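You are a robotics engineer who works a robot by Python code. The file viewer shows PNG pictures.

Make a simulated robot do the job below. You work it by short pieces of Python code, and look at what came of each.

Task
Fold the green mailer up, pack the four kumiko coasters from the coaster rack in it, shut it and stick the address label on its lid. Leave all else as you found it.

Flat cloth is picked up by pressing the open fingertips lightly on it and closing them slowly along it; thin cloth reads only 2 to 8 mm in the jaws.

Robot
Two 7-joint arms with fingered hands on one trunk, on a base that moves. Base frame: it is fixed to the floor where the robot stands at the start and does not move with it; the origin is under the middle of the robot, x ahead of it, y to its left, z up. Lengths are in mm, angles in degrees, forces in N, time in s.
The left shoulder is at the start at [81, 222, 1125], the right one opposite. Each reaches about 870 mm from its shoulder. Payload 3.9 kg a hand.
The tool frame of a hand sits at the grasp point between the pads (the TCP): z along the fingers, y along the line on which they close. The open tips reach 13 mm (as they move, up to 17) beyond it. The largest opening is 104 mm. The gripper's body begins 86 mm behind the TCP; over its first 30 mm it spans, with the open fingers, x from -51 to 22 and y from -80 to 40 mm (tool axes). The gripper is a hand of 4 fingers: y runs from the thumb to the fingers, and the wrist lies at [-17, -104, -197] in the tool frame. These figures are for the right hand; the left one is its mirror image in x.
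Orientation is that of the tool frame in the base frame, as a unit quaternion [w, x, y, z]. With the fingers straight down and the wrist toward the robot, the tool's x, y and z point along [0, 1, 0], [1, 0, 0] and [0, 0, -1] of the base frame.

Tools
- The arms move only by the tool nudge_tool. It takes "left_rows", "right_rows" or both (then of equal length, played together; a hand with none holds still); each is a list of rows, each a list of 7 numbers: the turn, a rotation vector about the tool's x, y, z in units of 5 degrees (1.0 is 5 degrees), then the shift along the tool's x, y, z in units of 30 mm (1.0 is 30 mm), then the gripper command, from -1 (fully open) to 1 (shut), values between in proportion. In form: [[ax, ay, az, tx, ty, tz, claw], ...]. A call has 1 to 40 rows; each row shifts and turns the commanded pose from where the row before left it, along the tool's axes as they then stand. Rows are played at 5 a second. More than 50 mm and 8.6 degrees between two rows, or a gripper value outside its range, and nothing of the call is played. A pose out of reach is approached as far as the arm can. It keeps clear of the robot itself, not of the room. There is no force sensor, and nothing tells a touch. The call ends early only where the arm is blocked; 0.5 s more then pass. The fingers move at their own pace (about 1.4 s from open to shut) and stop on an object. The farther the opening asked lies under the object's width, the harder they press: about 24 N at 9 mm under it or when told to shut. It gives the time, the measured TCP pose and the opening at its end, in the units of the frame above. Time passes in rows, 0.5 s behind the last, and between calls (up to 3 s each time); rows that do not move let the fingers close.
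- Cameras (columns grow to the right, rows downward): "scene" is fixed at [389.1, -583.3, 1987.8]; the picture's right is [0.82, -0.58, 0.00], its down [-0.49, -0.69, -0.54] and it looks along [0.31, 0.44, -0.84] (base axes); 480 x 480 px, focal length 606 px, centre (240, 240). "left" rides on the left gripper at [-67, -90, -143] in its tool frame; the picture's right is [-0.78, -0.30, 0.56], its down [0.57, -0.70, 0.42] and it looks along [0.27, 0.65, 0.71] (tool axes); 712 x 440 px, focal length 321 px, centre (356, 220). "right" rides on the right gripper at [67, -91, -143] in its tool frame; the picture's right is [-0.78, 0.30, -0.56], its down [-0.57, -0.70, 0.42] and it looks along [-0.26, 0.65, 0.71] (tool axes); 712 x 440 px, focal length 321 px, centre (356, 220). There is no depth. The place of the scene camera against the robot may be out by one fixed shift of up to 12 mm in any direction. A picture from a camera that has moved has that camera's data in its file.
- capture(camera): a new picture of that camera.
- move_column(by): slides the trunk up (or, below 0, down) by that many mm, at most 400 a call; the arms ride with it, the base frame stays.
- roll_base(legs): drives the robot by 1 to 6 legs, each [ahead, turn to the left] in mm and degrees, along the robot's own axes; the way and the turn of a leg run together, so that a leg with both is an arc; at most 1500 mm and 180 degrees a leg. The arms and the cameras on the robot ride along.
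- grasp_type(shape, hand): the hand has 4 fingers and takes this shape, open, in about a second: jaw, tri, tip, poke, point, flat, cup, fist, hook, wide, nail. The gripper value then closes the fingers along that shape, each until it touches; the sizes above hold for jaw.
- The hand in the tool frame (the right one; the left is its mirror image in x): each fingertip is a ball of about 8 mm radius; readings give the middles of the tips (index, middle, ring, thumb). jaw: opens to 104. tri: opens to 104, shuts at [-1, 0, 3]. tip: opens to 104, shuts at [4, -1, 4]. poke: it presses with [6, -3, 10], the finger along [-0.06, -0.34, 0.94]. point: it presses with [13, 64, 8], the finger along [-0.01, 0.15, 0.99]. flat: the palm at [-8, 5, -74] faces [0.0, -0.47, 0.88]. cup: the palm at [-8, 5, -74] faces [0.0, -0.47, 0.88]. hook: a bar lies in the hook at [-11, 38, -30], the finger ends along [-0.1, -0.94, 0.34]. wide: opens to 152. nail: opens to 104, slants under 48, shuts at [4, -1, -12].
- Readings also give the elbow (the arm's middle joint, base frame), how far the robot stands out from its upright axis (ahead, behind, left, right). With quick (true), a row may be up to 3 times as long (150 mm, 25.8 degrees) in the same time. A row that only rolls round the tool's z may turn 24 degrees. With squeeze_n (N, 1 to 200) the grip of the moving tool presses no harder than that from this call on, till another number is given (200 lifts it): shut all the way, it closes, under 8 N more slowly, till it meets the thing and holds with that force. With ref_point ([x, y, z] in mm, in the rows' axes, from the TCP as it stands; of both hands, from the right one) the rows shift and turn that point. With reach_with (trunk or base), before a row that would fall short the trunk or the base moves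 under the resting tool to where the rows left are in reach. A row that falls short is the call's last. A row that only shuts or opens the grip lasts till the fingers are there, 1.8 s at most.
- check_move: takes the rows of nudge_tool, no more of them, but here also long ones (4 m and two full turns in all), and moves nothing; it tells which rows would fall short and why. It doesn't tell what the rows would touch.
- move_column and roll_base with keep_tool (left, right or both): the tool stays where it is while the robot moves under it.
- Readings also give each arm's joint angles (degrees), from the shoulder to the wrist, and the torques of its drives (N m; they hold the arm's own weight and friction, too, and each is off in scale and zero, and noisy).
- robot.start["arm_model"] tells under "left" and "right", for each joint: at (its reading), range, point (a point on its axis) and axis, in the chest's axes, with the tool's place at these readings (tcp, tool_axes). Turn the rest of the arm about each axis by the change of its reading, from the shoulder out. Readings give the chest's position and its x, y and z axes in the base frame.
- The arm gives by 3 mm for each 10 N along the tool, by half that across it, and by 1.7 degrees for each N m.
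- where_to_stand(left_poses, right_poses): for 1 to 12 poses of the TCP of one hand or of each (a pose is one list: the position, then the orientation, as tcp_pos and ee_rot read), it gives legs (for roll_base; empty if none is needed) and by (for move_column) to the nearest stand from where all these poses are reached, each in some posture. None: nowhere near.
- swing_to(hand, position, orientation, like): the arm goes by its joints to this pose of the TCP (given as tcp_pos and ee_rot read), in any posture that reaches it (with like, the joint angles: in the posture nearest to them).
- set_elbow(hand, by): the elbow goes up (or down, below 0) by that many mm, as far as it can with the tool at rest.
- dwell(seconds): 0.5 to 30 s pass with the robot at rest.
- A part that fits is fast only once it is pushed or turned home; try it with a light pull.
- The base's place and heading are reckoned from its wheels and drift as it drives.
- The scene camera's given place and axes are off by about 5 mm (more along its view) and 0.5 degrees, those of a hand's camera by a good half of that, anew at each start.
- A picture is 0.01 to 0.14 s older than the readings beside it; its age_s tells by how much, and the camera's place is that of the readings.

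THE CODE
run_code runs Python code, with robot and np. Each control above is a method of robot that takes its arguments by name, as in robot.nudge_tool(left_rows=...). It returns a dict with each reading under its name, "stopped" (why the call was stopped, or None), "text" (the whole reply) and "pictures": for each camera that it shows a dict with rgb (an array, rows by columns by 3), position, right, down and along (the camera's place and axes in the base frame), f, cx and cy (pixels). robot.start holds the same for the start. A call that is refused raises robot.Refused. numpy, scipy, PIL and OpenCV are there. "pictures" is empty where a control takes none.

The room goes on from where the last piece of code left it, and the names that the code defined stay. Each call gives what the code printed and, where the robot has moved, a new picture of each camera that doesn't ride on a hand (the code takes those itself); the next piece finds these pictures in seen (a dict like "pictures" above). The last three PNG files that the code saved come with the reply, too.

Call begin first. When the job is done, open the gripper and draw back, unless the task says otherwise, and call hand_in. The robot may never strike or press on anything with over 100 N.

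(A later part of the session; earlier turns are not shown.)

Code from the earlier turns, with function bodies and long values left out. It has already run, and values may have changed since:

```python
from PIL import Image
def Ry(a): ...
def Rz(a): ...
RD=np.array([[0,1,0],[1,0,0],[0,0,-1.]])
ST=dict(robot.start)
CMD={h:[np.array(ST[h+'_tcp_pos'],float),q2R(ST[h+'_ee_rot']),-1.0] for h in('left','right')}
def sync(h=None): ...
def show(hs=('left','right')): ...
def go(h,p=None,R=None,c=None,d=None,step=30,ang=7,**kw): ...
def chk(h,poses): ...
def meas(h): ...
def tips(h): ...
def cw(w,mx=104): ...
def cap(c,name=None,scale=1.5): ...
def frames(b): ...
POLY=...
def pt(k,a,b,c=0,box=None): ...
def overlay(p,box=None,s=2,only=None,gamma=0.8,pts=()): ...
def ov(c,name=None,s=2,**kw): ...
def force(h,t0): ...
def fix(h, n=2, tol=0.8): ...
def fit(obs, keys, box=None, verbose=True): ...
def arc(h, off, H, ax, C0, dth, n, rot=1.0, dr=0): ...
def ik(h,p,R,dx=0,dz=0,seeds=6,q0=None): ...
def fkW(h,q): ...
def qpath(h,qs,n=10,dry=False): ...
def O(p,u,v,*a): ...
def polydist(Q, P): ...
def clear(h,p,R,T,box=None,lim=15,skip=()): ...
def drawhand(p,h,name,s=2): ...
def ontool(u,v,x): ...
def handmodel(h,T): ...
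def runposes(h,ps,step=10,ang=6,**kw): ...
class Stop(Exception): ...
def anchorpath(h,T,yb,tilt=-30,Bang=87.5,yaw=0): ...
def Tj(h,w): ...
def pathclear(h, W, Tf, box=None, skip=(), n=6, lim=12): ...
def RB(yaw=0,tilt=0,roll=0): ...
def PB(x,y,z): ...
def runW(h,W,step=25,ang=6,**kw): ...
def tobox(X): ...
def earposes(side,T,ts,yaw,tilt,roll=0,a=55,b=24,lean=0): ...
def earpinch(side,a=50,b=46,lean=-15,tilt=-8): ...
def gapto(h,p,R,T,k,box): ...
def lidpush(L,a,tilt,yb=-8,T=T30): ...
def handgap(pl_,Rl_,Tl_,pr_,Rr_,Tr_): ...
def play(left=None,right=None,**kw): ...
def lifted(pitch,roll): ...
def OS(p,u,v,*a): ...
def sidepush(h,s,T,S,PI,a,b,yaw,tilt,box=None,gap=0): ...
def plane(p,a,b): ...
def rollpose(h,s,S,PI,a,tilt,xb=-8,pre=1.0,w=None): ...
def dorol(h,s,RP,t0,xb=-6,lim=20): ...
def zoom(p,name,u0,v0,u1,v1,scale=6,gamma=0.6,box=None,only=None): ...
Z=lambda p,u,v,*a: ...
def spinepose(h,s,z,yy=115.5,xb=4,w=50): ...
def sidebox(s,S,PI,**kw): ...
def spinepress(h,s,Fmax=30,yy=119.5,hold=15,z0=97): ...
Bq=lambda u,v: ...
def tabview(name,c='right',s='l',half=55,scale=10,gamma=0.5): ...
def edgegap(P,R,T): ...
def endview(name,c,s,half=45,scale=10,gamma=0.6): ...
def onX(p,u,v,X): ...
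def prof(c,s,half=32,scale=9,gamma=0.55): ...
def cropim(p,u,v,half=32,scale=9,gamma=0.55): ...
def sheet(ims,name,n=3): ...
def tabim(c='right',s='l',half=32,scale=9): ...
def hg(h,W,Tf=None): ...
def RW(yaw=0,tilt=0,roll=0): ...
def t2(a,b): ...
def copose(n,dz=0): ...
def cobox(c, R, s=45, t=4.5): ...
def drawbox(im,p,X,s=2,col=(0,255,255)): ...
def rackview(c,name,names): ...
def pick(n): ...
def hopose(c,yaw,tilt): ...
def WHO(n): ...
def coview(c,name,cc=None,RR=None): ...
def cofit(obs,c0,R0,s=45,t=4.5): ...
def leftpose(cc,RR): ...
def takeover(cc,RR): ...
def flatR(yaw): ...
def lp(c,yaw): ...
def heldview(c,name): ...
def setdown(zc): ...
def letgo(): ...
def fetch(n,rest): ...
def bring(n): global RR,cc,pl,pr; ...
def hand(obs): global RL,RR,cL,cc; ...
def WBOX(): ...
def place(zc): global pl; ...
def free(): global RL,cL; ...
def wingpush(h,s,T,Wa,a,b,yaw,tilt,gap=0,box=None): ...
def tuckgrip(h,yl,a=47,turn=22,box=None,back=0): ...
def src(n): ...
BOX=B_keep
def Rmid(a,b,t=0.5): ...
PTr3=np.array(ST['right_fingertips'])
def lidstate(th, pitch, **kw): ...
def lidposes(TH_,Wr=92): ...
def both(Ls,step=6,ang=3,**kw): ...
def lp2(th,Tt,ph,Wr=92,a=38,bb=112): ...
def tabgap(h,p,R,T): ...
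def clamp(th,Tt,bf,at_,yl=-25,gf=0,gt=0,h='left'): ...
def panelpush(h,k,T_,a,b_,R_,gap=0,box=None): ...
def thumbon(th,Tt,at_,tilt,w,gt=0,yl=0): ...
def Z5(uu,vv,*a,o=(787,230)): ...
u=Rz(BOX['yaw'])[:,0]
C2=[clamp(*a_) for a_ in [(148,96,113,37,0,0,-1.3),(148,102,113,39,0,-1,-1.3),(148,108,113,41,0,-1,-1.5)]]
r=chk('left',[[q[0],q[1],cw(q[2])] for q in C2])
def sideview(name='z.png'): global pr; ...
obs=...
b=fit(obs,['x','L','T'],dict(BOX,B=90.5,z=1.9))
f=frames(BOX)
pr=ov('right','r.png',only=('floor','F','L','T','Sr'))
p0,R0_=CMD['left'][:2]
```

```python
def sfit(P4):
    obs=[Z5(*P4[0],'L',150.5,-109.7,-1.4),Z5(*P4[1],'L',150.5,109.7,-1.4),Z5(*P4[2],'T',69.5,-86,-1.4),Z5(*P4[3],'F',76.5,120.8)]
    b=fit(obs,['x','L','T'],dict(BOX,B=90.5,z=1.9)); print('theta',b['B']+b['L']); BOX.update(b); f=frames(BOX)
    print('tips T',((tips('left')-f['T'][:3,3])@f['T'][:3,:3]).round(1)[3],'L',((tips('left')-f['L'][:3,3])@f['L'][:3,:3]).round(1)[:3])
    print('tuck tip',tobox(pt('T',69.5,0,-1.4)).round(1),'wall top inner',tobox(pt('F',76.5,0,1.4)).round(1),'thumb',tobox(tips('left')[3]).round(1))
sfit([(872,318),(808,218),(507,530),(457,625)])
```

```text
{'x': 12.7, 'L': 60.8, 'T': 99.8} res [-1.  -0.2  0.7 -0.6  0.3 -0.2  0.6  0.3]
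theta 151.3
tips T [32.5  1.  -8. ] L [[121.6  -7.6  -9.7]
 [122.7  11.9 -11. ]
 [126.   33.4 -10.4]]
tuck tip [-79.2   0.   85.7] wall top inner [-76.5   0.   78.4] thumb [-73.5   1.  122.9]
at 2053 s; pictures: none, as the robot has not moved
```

```python
res=[]
pl_,Rl_=meas('left'); Tl_=np.array(ST['left_fingertips'])
for yb in (-25,-55):
  for yw in (55,70,85):
    for tl in (-20,-5,8):
      for lean in (0,12,22):
        R_=Rz(BOX['yaw'])@Ry(lean)@Rz(yw)@Ry(tl)@RD
        p_=pt('B',62,yb,-9.6)-R_@PTr3[0]
        c_=clear('right',p_,R_,PTr3,lim=6)
        if min([x[0] for x in c_.values()]+[9])<0 or any(x[1]!='idx' and x[0]<3 for x in c_.values()): continue
        e=ik('right',p_,R_,seeds=1)
        if e[0]<1: print(yb,yw,tl,lean,p_.round(),e[1].round(),e[2],c_,handgap(pl_,Rl_,Tl_,p_,R_,PTr3))
```

```text
-25 55 -5 22 [ 74. -89.  69.] [ 46.  34. -41.  77.  79. -72. -15.] 43.3 {'B': (0, 'idx'), 'L': (2, 'idx')} 97
-25 55 8 12 [ 76. -88.  78.] [ 50.  33. -44.  79.  71. -76. -11.] 38.6 {'B': (0, 'idx'), 'L': (2, 'idx')} 90
-25 55 8 22 [ 79. -88.  82.] [ 59.  30. -50.  64.  83. -81. -15.] 34.5 {'B': (0, 'idx'), 'L': (4, 'idx')} 98
-25 70 -5 22 [ 88. -93.  63.] [ 55.  29. -42.  57.  93. -77. -40.] 38.3 {'B': (0, 'idx'), 'L': (3, 'thumb')} 109
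-25 70 8 12 [ 92. -92.  75.] [ 56.  30. -46.  65.  81. -78. -33.] 37.1 {'B': (0, 'idx'), 'L': (3, 'idx')} 104
-25 70 8 22 [ 94. -92.  76.] [ 67.  23. -53.  42.  94. -83. -40.] 31.8 {'B': (0, 'idx'), 'L': (4, 'idx')} 109
-25 85 8 0 [106. -93.  74.] [ 54.  31. -45.  69.  80. -74. -50.] 40.7 {'B': (0, 'idx'), 'L': (0, 'idx')} 98
-25 85 8 12 [108. -93.  72.] [ 65.  22. -47.  43.  89. -83. -58.] 32.2 {'B': (0, 'idx'), 'L': (3, 'idx')} 110
-55 55 -5 22 [  73. -119.   69.] [ 45.  37. -40.  77.  81. -72. -17.] 42.6 {'B': (0, 'idx'), 'L': (2, 'idx')} 114
-55 55 8 12 [  76. -118.   78.] [ 48.  35. -42.  80.  72. -77. -14.] 37.6 {'B': (0, 'idx'), 'L': (2, 'idx')} 109
-55 55 8 22 [  79. -118.   82.] [ 58.  33. -49.  65.  85. -81. -17.] 34.0 {'B': (0, 'idx'), 'L': (4, 'idx')} 114
-55 70 -5 22 [  88. -123.   63.] [ 54.  32. -41.  56.  94. -78. -42.] 36.7 {'B': (0, 'idx'), 'L': (3, 'thumb')} 123
-55 70 8 12 [  92. -122.   75.] [ 55.  33. -45.  66.  83. -79. -35.] 36.5 {'B': (0, 'idx'), 'L': (3, 'idx')} 117
-55 70 8 22 [  94. -122.   76.] [ 65.  26. -51.  43.  93. -85. -42.] 30.2 {'B': (0, 'idx'), 'L': (4, 'idx')} 121
-55 85 8 0 [ 106. -123.   74.] [ 53.  34. -44.  70.  81. -75. -52.] 39.8 {'B': (0, 'idx'), 'L': (0, 'idx')} 110
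-55 85 8 12 [ 108. -123.   72.] [ 64.  25. -47.  45.  90. -84. -59.] 31.0 {'B': (0, 'idx'), 'L': (3, 'idx')} 119
at 2053 s; pictures: none, as the robot has not moved
```

```python
Rs=Rz(BOX['yaw'])@Ry(12)@Rz(70)@Ry(8)@RD; ps_=pt('B',62,-12,-9.6)-Rs@PTr3[0]
sync('right'); p0,R0_=CMD['right'][:2]
W=[[p0,R0_,104],[p0+[25,-5,60],Rmid(R0_,Rs,0.3),104],[ps_+[14,-70,70],Rs,104],[ps_+[14,0,40],Rs,104],[ps_+[9,0,0],Rs,104]]
pathclear('right',W,lambda w:PTr3); print(hg('right',W,lambda w:PTr3)); r=chk('right',[[q[0],q[1],-1] for q in W[1:]]); assert 'every row' in r['text']
runposes('right',W[1:],step=20,ang=7); fix('right')
print(tobox(tips('right')).round(1) if False else [tobox(x).round(1) for x in tips('right')])
pr=ov('right','r.png',only=('floor','B','L','T','Sr')); pl=ov('left','l.png',only=('F',)); show()
```

```text
[  35. -233.  153.] {} ik 0.0 39.6 fore [  14. -364.  350.] elb [-315. -445.  302.]
[ 106. -149.  145.] {} ik 0.0 29.7 fore [ 107. -180.  376.] elb [-198. -332.  338.]
[106. -79. 115.] {} ik 0.0 34.9 fore [ 104. -112.  345.] elb [-187. -292.  329.]
[101. -79.  75.] {'B': (9, 'idx'), 'L': (11, 'idx')} ik 0.0 39.0 fore [ 101. -111.  306.] elb [-191. -289.  317.]
[146, 126, 104, 104]
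every row is in reach
right fingertips at the last pose, as now bent (base frame): [[777.0, 163.0, 866.0], [803.0, 101.0, 929.0], [823.0, 95.0, 931.0], [772.0, 136.0, 899.0]]
[array([97.3, -8.9, 66.3]), array([111.7, -74.2, 128.2]), array([130.4, -83.7, 131.6]), array([ 88.3, -34. ,  99.6])]
left p [-39.1  -3.8 137.4] err [ 1.5 -0.9 -0.3] rerr [0. 0. 0.] w 33.0 q [   9.    17.8  -38.1  128.6  155.7   76.7 -136. ]
right p [102.3 -77.6  75.5] err [1.5 1.9 0.4] rerr [0.  0.1 0.3] w 96.1 q [ 61.2  28.6 -51.8  59.7  86.6 -75.  -34.5]
t 2058.0 stopped None
at 2058 s; pictures: scene, r.png, l.png
```

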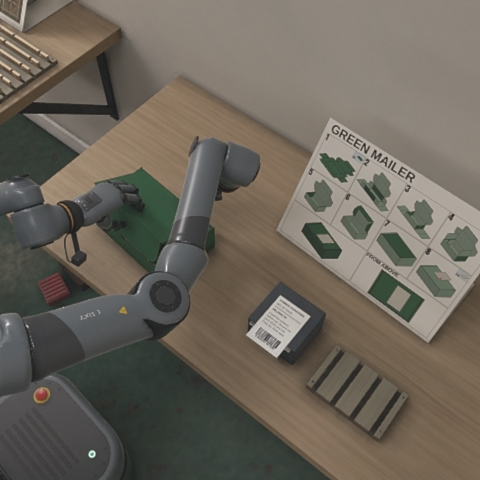

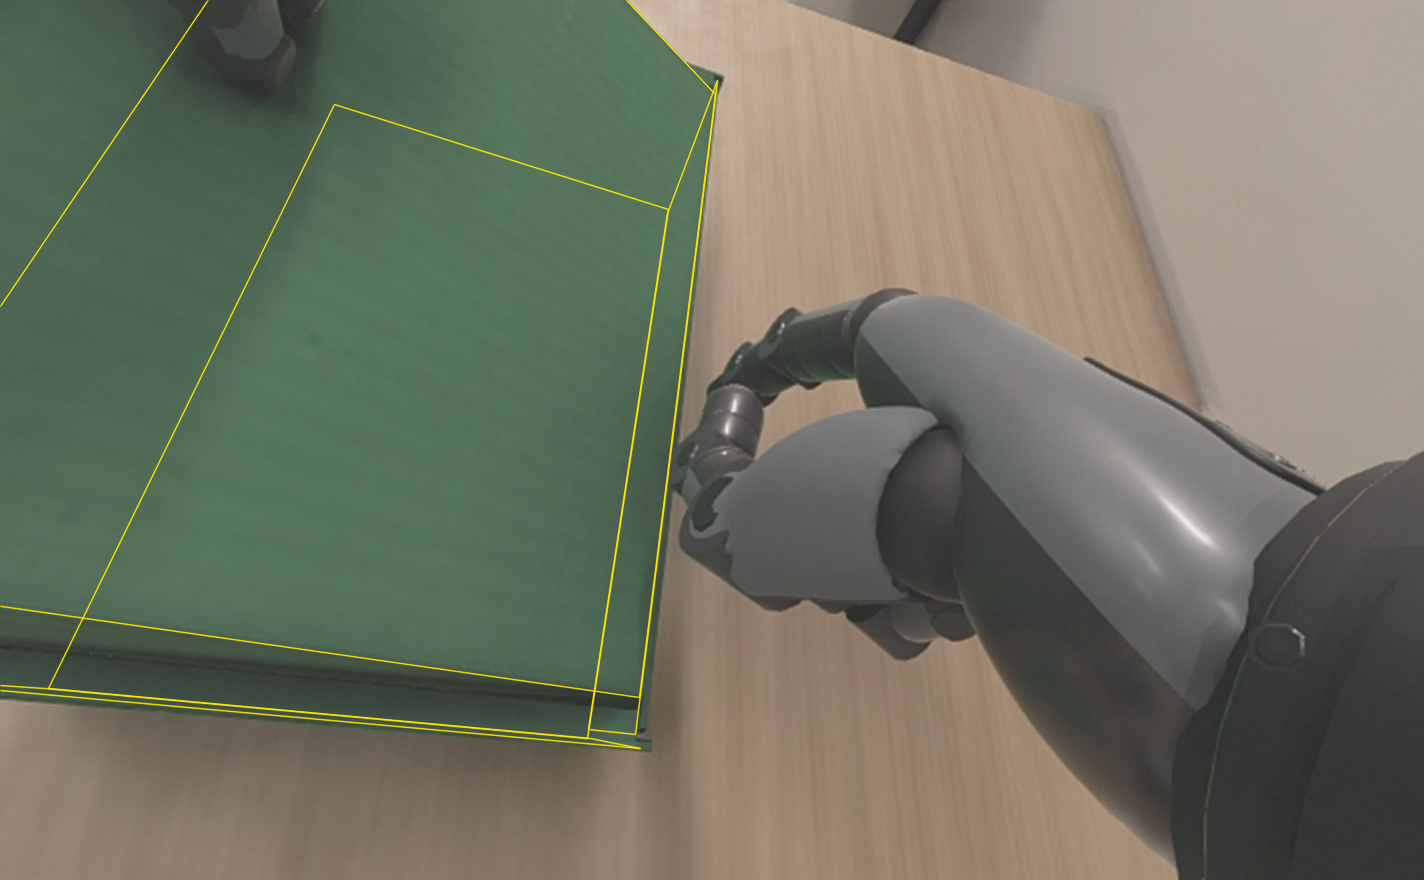

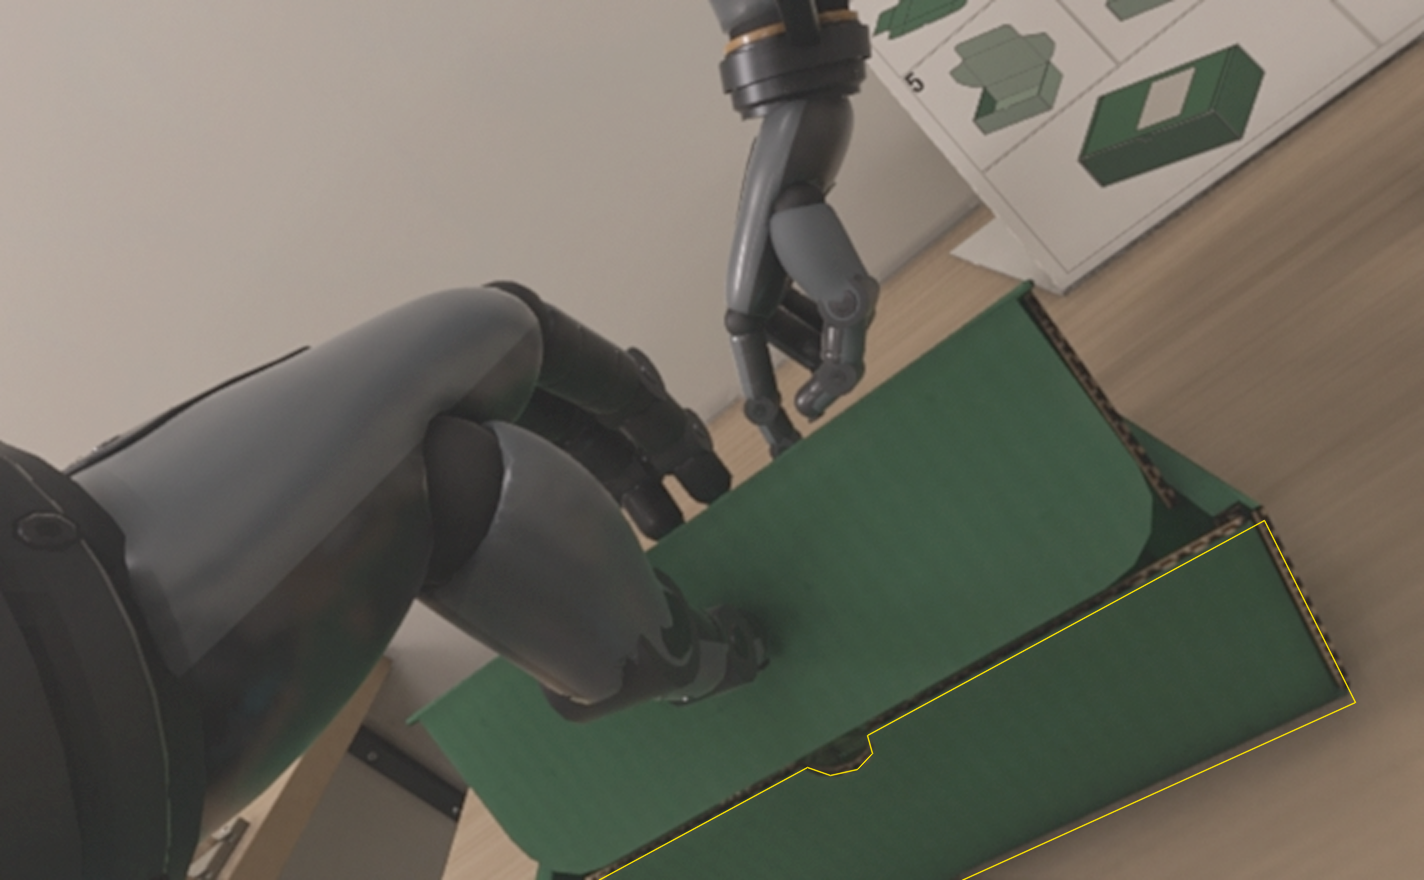

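```python
pL=CMD['left'][0]+[0,0,1.5]; pR=CMD['right'][0]-u*13
both([([pL,CMD['left'][1],CMD['left'][2]],[CMD['right'][0]-u*7,Rs,-1.]),([pL,CMD['left'][1],CMD['left'][2]],[pR,Rs,-1.])],step=2)
print([tobox(x).round(1) for x in tips('right')][0])
pr=ov('right','r.png',only=('floor','B','L','T','Sr')); pl=ov('left','l.png',only=()); show()
```

```text
[ 87.9 -11.6  65.5]
left p [-38.1  -3.9 139.8] err [ 2.5 -1.   0.6] rerr [0. 0. 0.] w 32.4 q [   9.2   17.8  -38.   128.6  155.9   76.8 -136.2]
right p [ 92.5 -79.4  75.5] err [4.8 0.1 0.4] rerr [ 0.1 -0.1 -0.1] w 0.0 q [ 59.   31.1 -51.7  65.6  85.8 -74.5 -31.4]
t 2059.8 stopped None
at 2060 s; pictures: scene, r.png, l.png
```

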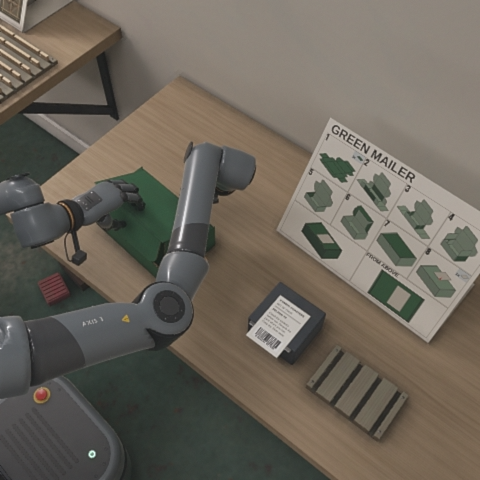

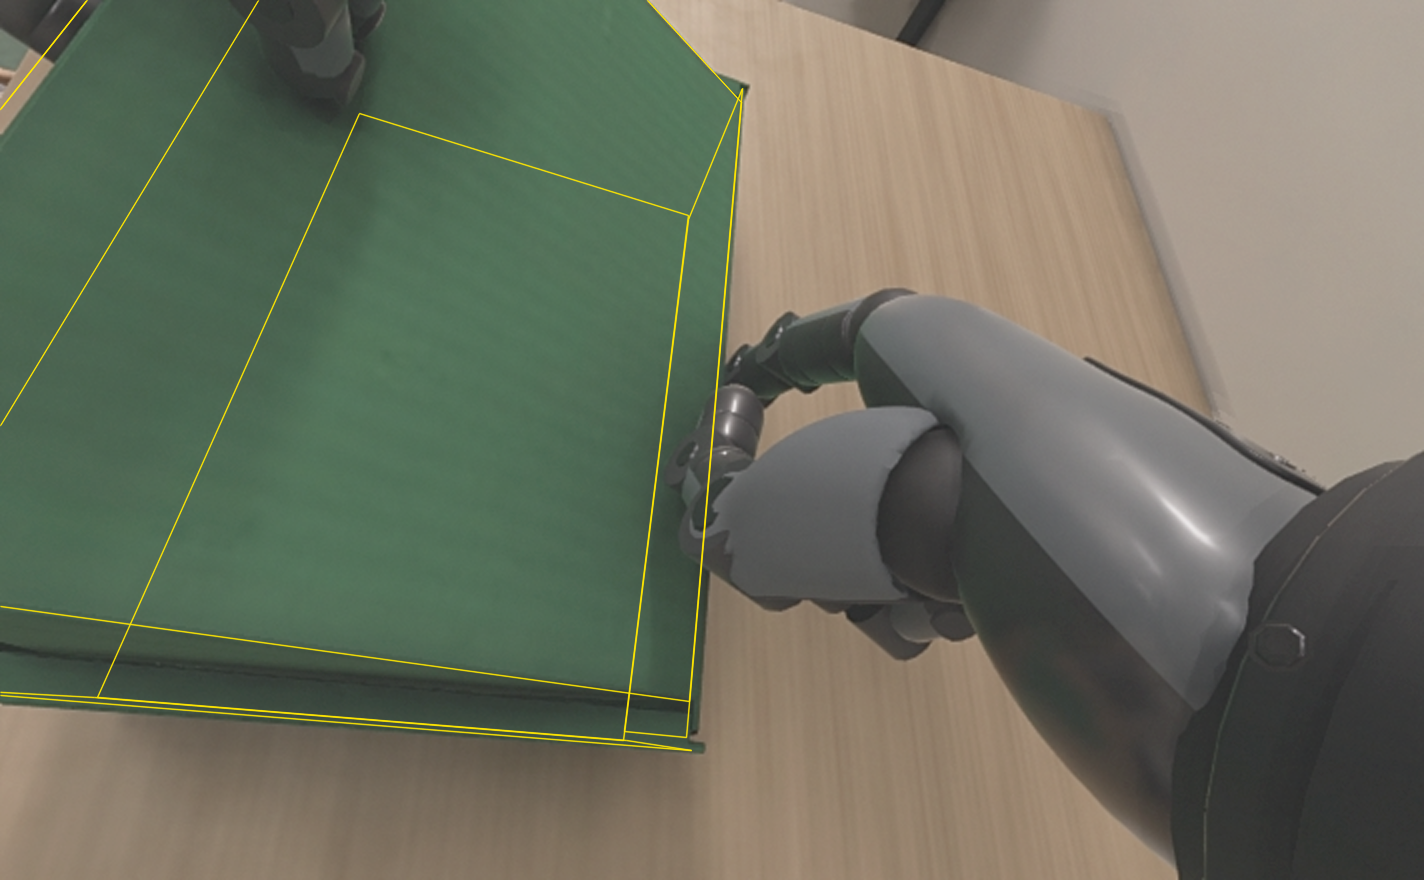

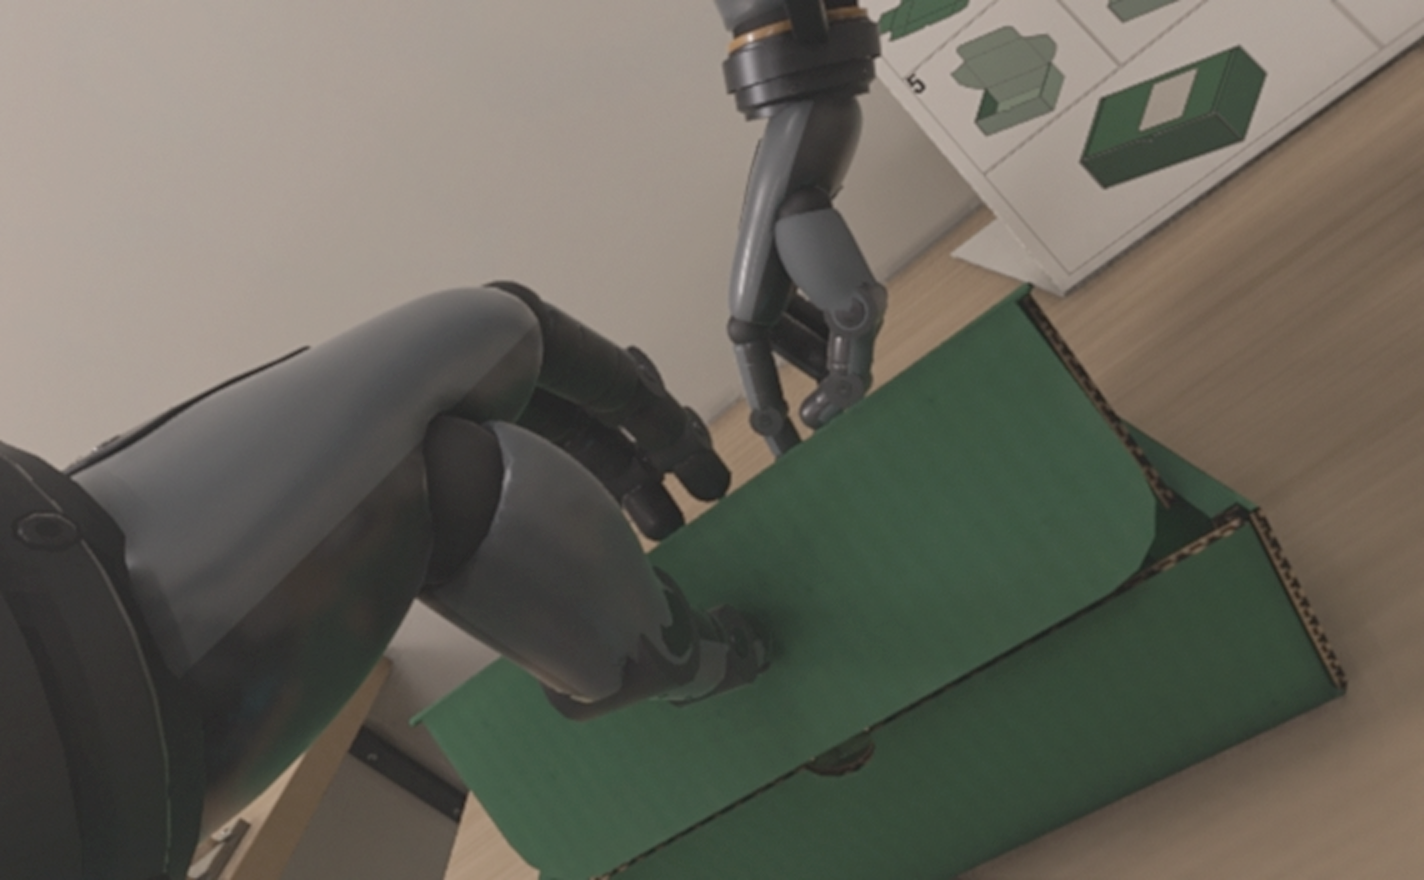

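```python
go('right',p=CMD['right'][0]-u*5,step=1.5)
print([tobox(x).round(1) for x in tips('right')][0])
pr=ov('right','r.png',only=('floor','B','L','T','Sr')); pl=ov('left','l.png',only=()); show()
```

```text
[ 83.  -12.1  64.5]
left p [-38.3  -3.9 139.8] err [ 2.2 -0.9  0.6] rerr [-0.1  0.1  0.1] w 32.8 q [   9.2   17.7  -38.   128.7  155.9   76.9 -136.2]
right p [ 87.3 -79.8  74.5] err [ 4.6 -0.4 -0.6] rerr [ 0.1 -0.  -0.4] w 0.0 q [ 58.1  32.  -51.6  67.6  85.5 -74.3 -30.4]
t 2061.1 stopped None
at 2061 s; pictures: scene, r.png, l.png
```

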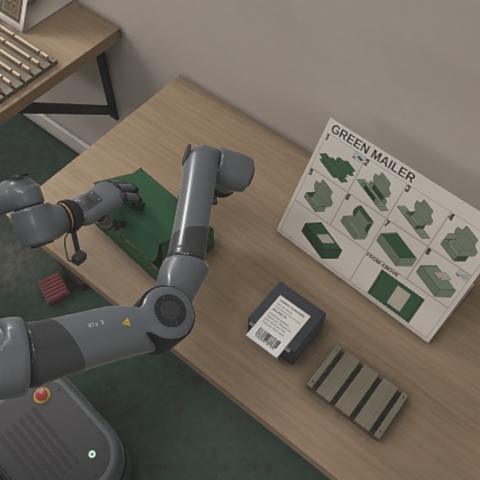

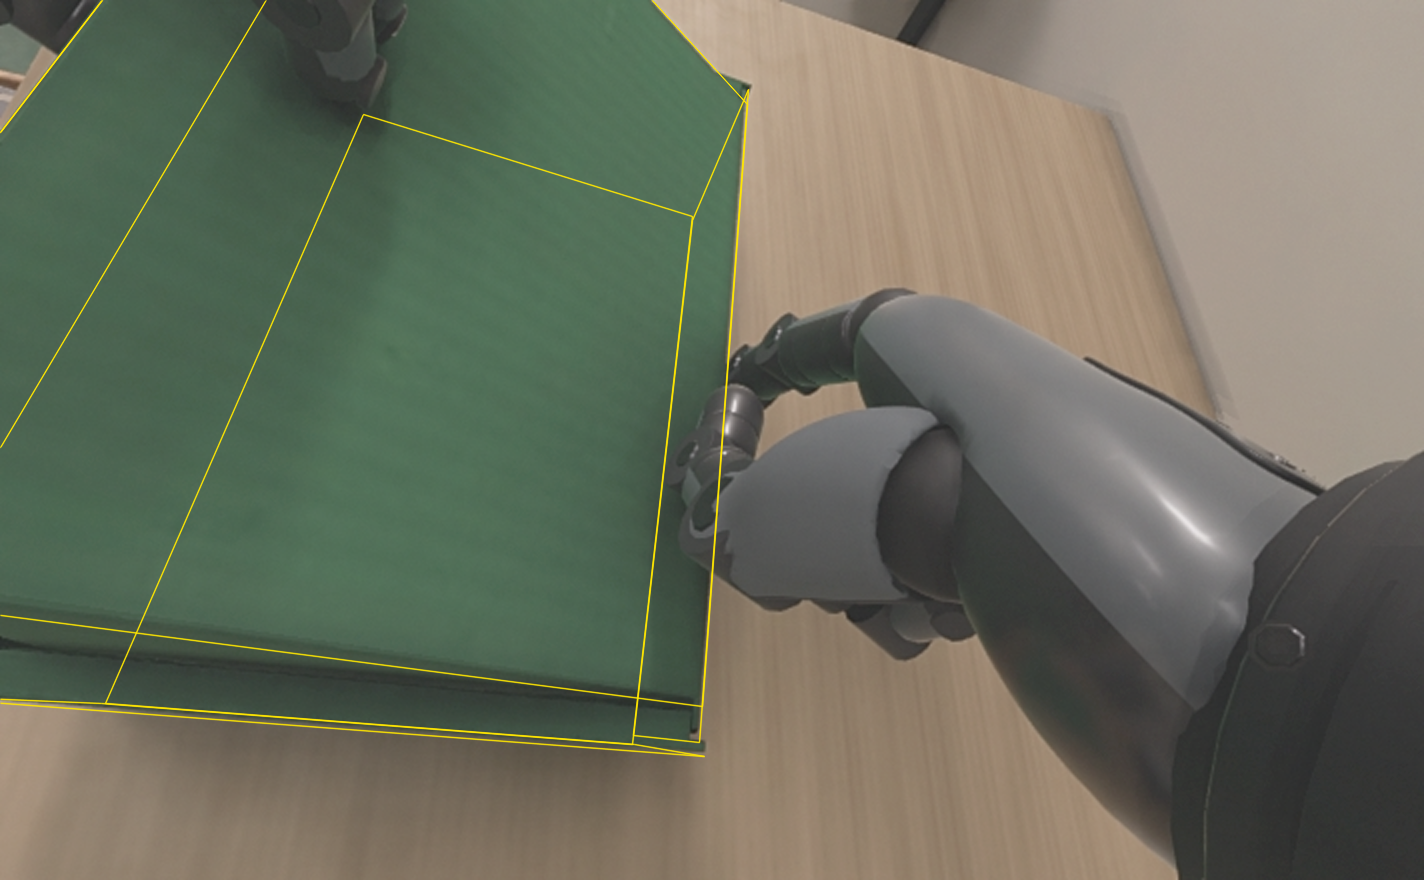

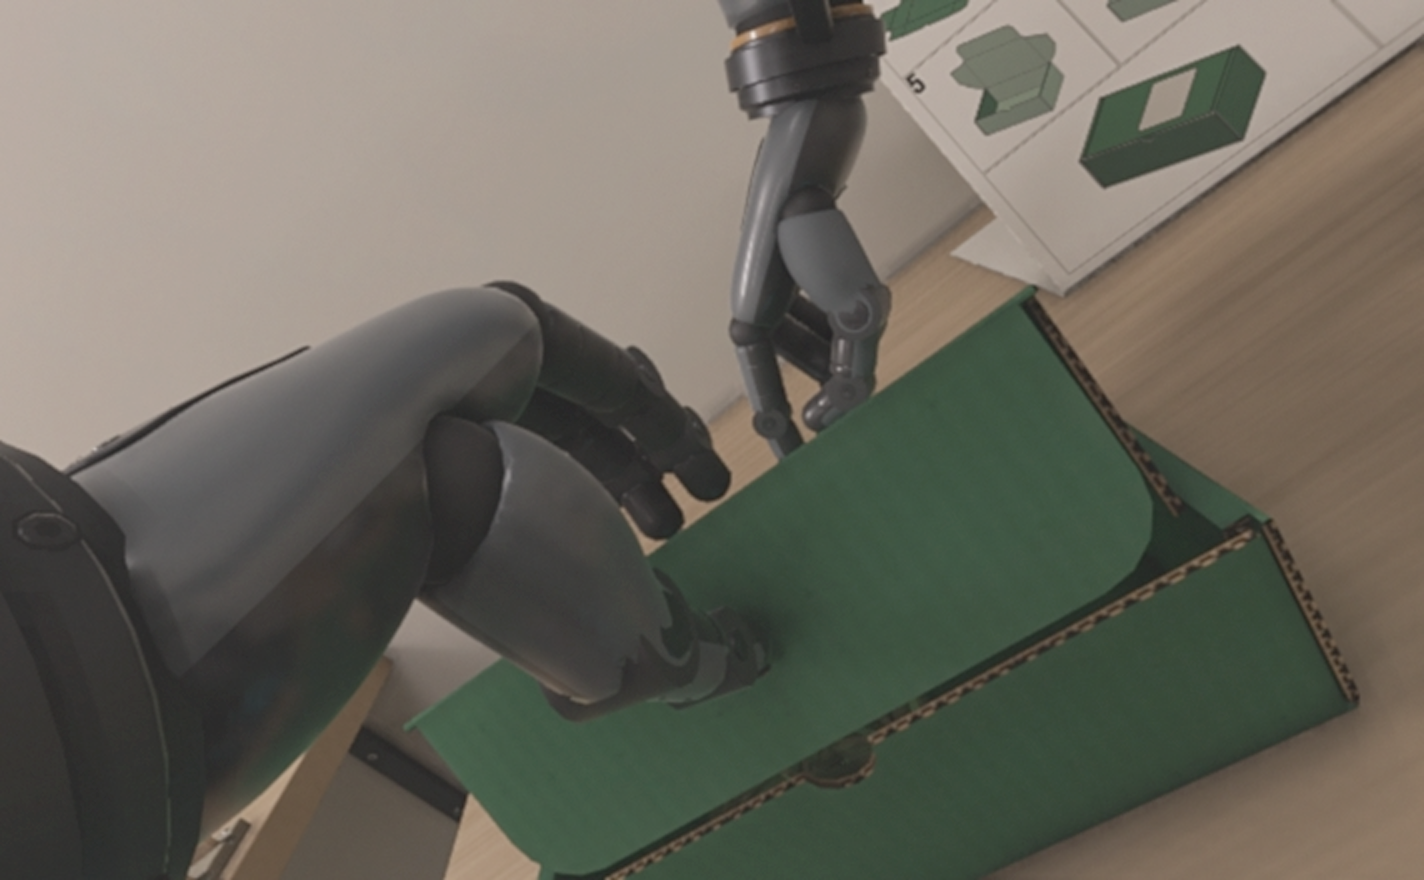

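```python
print(POLY['F'])
obs=[O(pl,1032,288,'L',150.5,-109.7,-1.4),O(pl,407,725,'L',150.5,109.7,-1.4),O(pl,1110,592,'T',69.5,-84,-1.4),O(pl,580,873,'T',69.5,84,-1.4),O(pl,1358,703,'floor',-78,-122.2,-1.4),O(pl,1268,520,'Sr',77.5,-76.5,-1.4),
O(pl,870,742,'F',76.5,11,0),O(pl,803,773,'F',76.5,-11,0),O(pr,703,748,'Sr',77.5,76.5,-1.4),O(pr,750,87,'Sl',77.5,-76.5,-1.4)]
print(tobox(pt('Sr',77.5,-76.5)).round(),tobox(pt('Sl',77.5,-76.5)).round())
b=fit(obs,['x','y','z','yaw','L','T'],dict(BOX,B=90.5)); print('theta',b['B']+b['L']); BOX.update(b); f=frames(BOX)
print('tips T',((tips('left')-f['T'][:3,3])@f['T'][:3,:3]).round(1)[3],'L',((tips('left')-f['L'][:3,3])@f['L'][:3,:3]).round(1)[:3])
print('tuck tip',tobox(pt('T',69.5,0,-1.4)).round(1),'wall top inner',tobox(pt('F',76.5,0,1.4)).round(1),'thumb',tobox(tips('left')[3]).round(1))
Image.fromarray(overlay(pl,only=('F','L','T','Sr'))).save('l.png')
```

```text
[(0, -118), (76.5, -118), (76.5, -10), (69.5, -7), (66.5, 0), (69.5, 7), (76.5, 10), (76.5, 118), (0, 118)]
[ -76. -121.   79.] [ 76. 121.  79.]
{'x': 14.9, 'y': -1.3, 'z': -0.6, 'yaw': -0.2, 'L': 60.2, 'T': 96.0} res [-2.8 -2.  -0.6 -2.3  0.4  1.6  5.4  1.9  3.7  3.5 -1.8 -0.9 -0.6 -1.2  0.7  0.5  1.6 -1.2  2.2 -1.4]
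theta 150.7
tips T [30.3 -2.7 -8.8] L [[125.3 -11.5 -11.5]
 [126.2   8.7 -10.5]
 [130.9  29.   -8.9]]
tuck tip [-83.4  -0.   86.6] wall top inner [-76.5   0.   75.9] thumb [-74.7  -2.7 125.6]
at 2061 s; pictures: l.png
```

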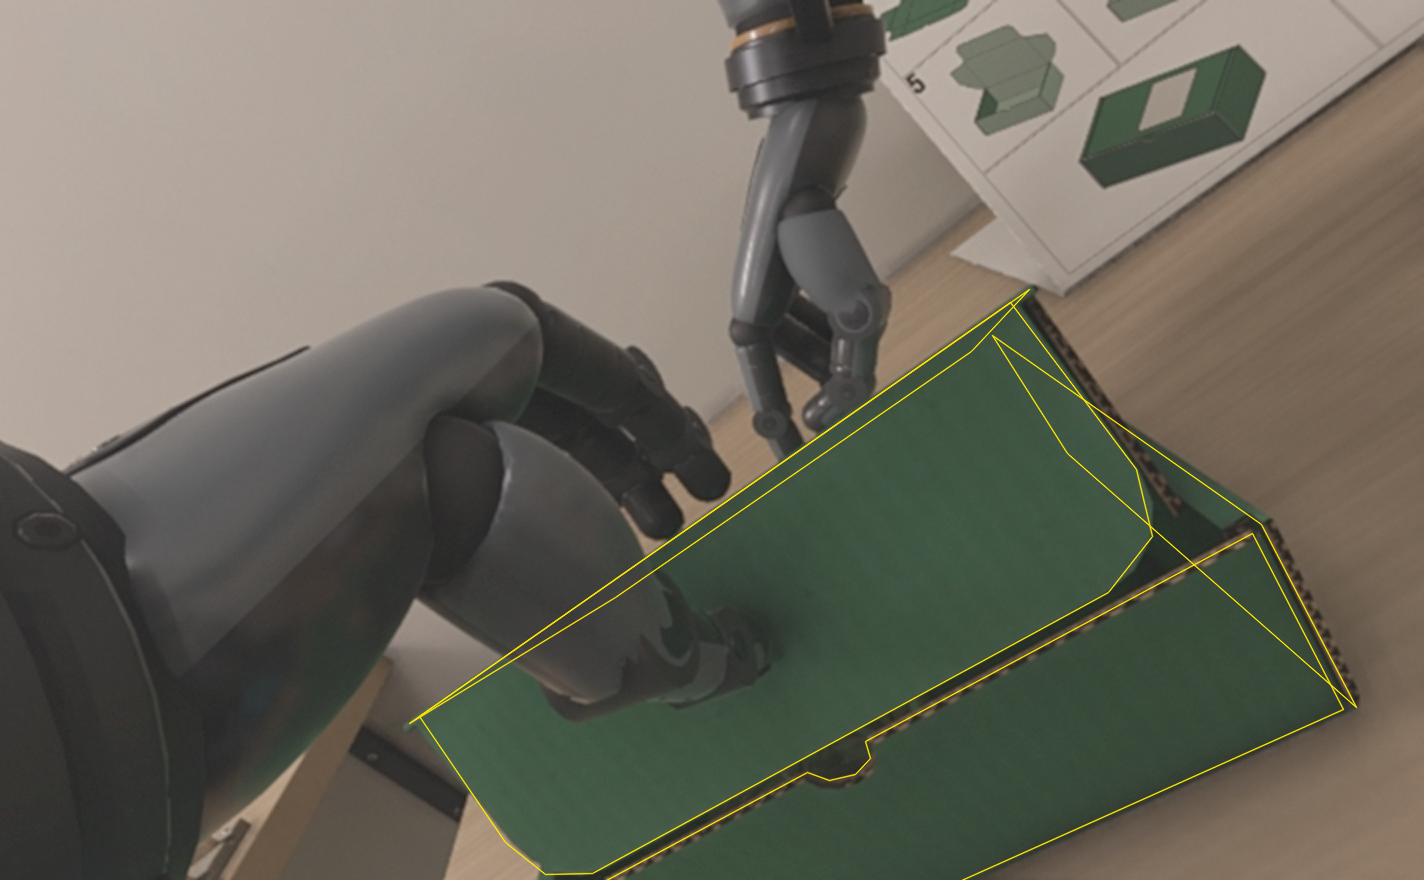

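```python
go('right',p=CMD['right'][0]-u*4,step=1.5)
pl=ov('left','l.png',only=()); show()
```

```text
left p [-38.5  -3.8 139.9] err [ 2.  -0.9  0.7] rerr [-0.1  0.1  0.1] w 33.5 q [   9.2   17.7  -38.   128.7  156.    76.9 -136.3]
right p [ 84.6 -80.3  74.3] err [ 5.9 -0.8 -0.8] rerr [ 0.1 -0.1 -0.5] w 96.0 q [ 57.5  32.7 -51.5  69.3  85.2 -74.2 -29.6]
t 2062.3 stopped None
at 2062 s; pictures: scene, l.png
```

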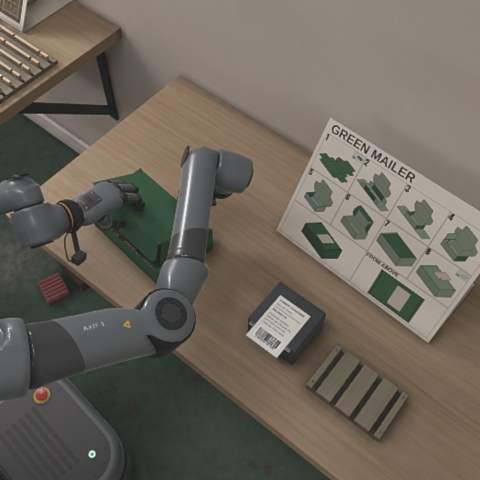

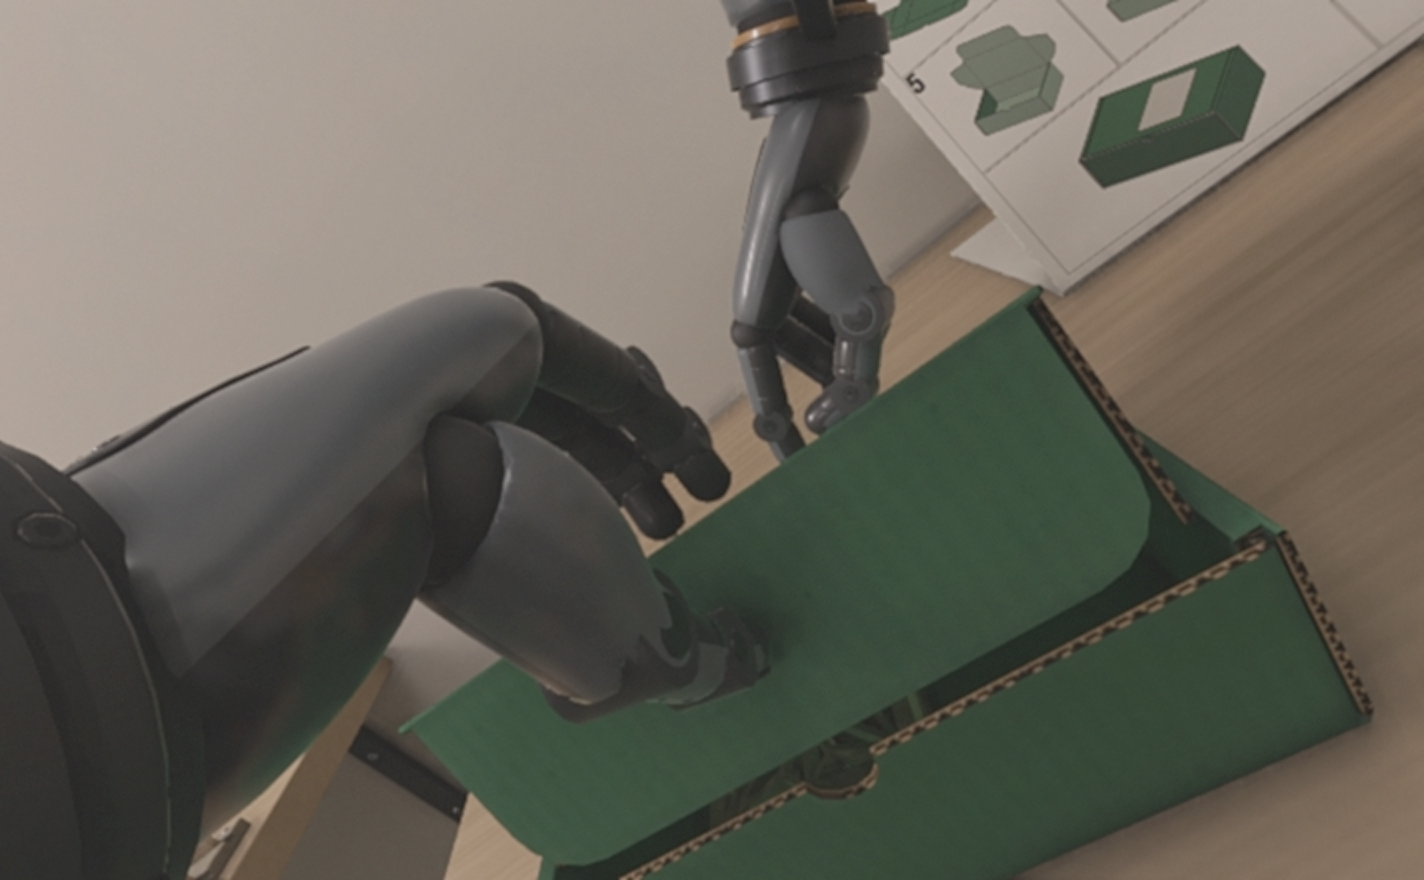

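```python
BOX['x']-=2.7; BOX['z']=1.0
Hh=pt('L',0,0); v=Rz(BOX['yaw'])[:,1]
A=arc('left',[0,0,0],Hh,v,None,-7,7)
A=[[a[0]+u*1.0*(i+1)/7,a[1],a[2]] for i,a in enumerate(A)]
print(CMD['left'][0].round(1),A[-1][0].round(1))
tl0=np.array(ST['left_joint torques'])
play(left=A)
print('F',force('left',tl0))
pl=ov('left','l.png',only=()); pr=ov('right','r.png',only=()); show()
```

```text
[-40.5  -3.  139.2] [-46.   -2.9 123.1]
F [ 3.1 -0.7 -0.1]
left p [-44.5  -4.7 123.6] err [ 1.5 -1.7  0.5] rerr [ 0.1 -0.1  0.3] w 30.7 q [   5.7   20.6  -43.3  128.7  145.1   70.4 -128.6]
right p [ 84.1 -80.4  74. ] err [ 5.3 -0.9 -1.1] rerr [ 0.1 -0.1 -0.4] w 96.0 q [ 57.4  32.7 -51.6  69.3  85.2 -74.2 -29.6]
t 2064.1 stopped None
at 2064 s; pictures: scene, l.png, r.png
```

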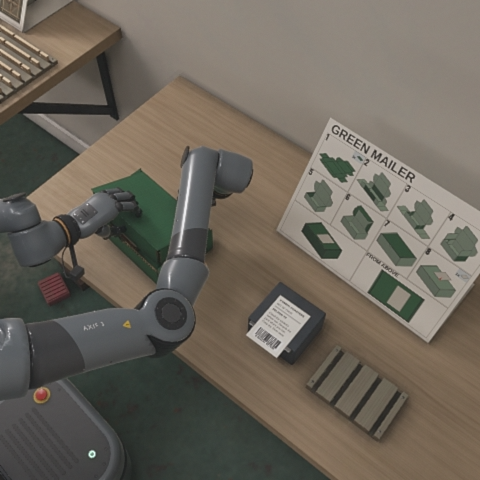

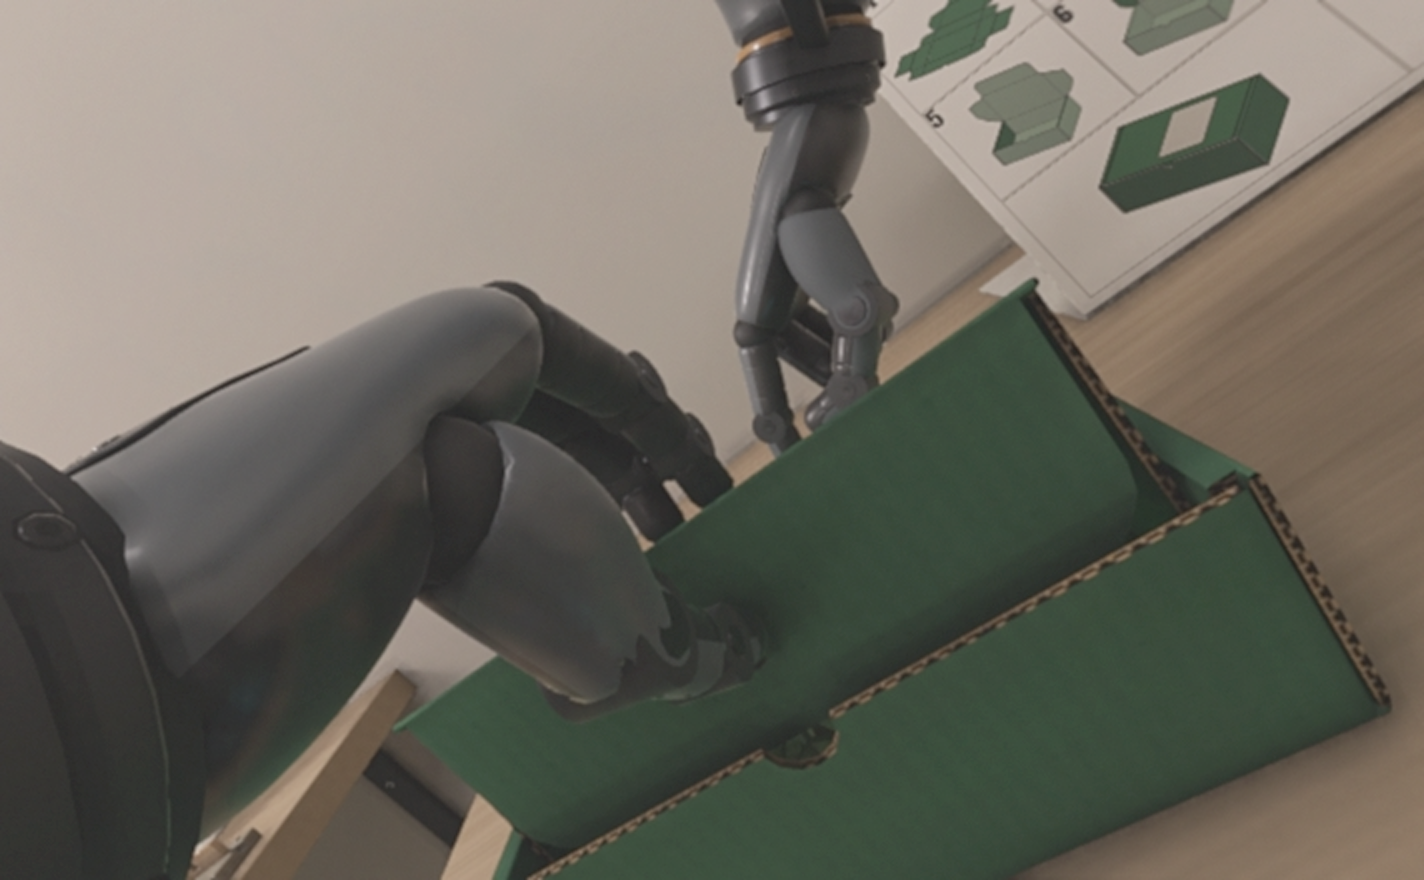

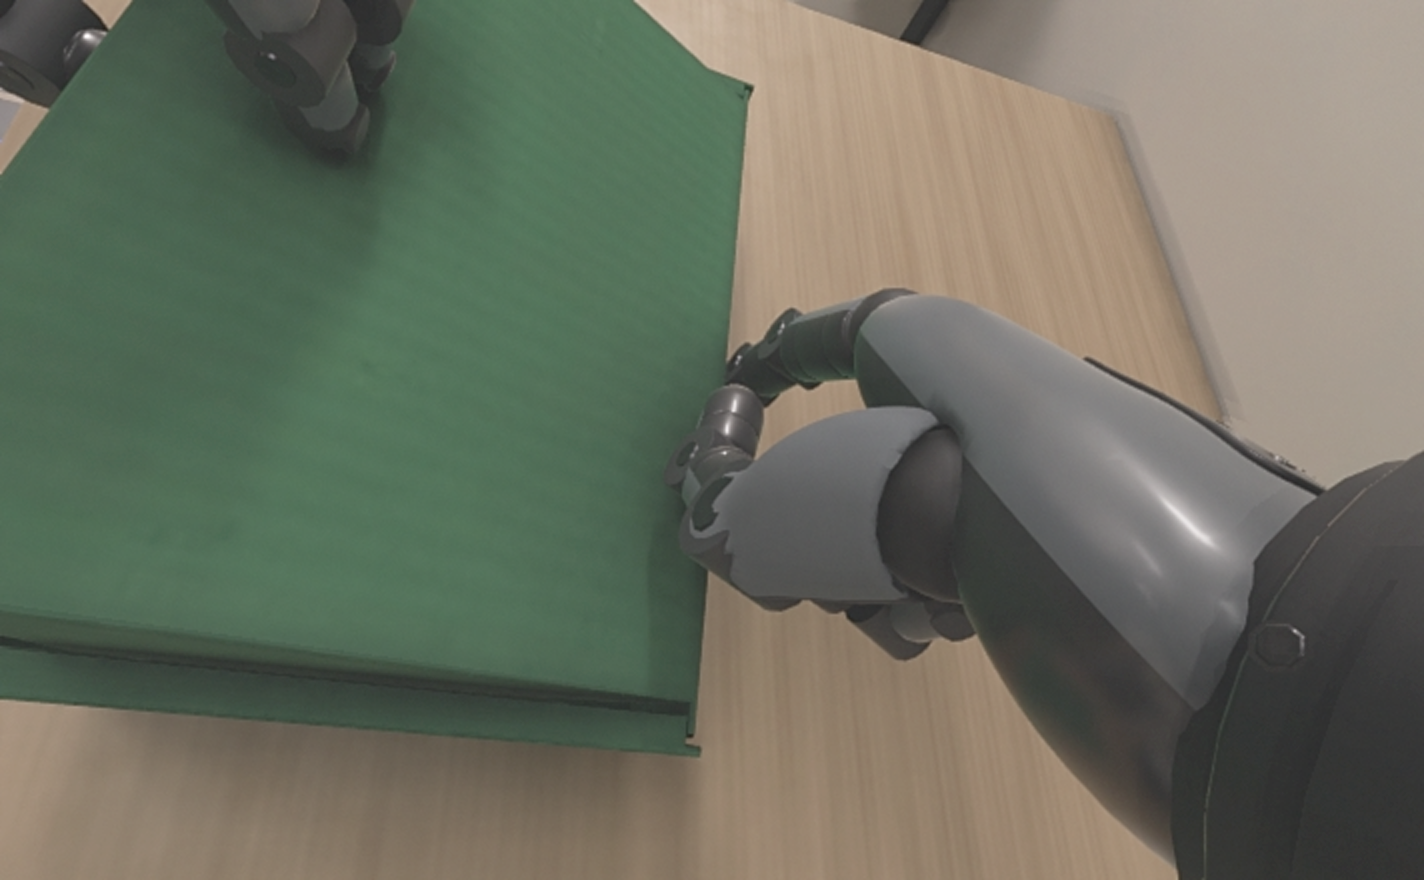

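```python
def lidpress(th,bf,w,tilt,yl=2,gap=0,h='left'):
    bx=dict(BOX,B=90.5,L=th-90.5,T=float(np.interp(th,[155,180],[103,90]))); R_=RB(0,tilt); T_=Tj(h,w)
    return [pt('L',bf,yl,-(9.0+gap),box=bx)-R_@T_[:2].mean(0),R_,w,bx]
f=frames(dict(BOX,L=158-90.5)); print(((tips('left')-f['L'][:3,3])@f['L'][:3,:3]).round(1))
LPp=[lidpress(159,124,36,-34),lidpress(161,124,48,-33),lidpress(164,124,58,-31),lidpress(170,124,58,-30),lidpress(175,124,58,-30),lidpress(180,124,58,-30)]
for c_ in LPp: print(c_[0].round(),clear('left',c_[0],c_[1],Tj('left',c_[2]),box=c_[3],lim=12))
sync('left'); CMD['left'][2]=cw(33); print(CMD['left'][0].round())
tl0=np.array(ST['left_joint torques'])
runW('left',LPp[:5],step=3,ang=2)
print('F',force('left',tl0))
pl=ov('left','l.png',only=()); pr=ov('right','r.png',only=()); show()
```

```text
[[122.9 -11.6 -10.4]
 [123.    8.4 -10.2]
 [127.   26.9  -9.4]
 [151.   -2.4  29.2]]
[-48.  -0. 120.] {'L': (-1, 'idx'), 'T': (2, 'thumb')}
[-55.   0. 114.] {'L': (-1, 'idx'), 'T': (12, 'thumb')}
[-62.   1. 106.] {'L': (-1, 'idx')}
[-66.   1.  94.] {'L': (-1, 'idx')}
[-68.   1.  83.] {'L': (-1, 'idx')}
[-69.   1.  73.] {'L': (-1, 'idx')}
[-44.  -5. 124.]
F [ 5.8 -1.5 -0.7]
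left p [-66.6   2.   83.9] err [1.6 1.1 0.4] rerr [-0.1 -0.  -0.3] w 58.7 q [   2.3   22.8  -44.7  128.   146.    69.3 -126.4]
right p [ 82.9 -79.2  74.3] err [ 4.2  0.2 -0.8] rerr [0.1 0.1 0.1] w 0.1 q [ 57.5  32.6 -51.6  69.2  85.4 -74.5 -30.1]
t 2068.6 stopped None
at 2069 s; pictures: scene, l.png, r.png
```

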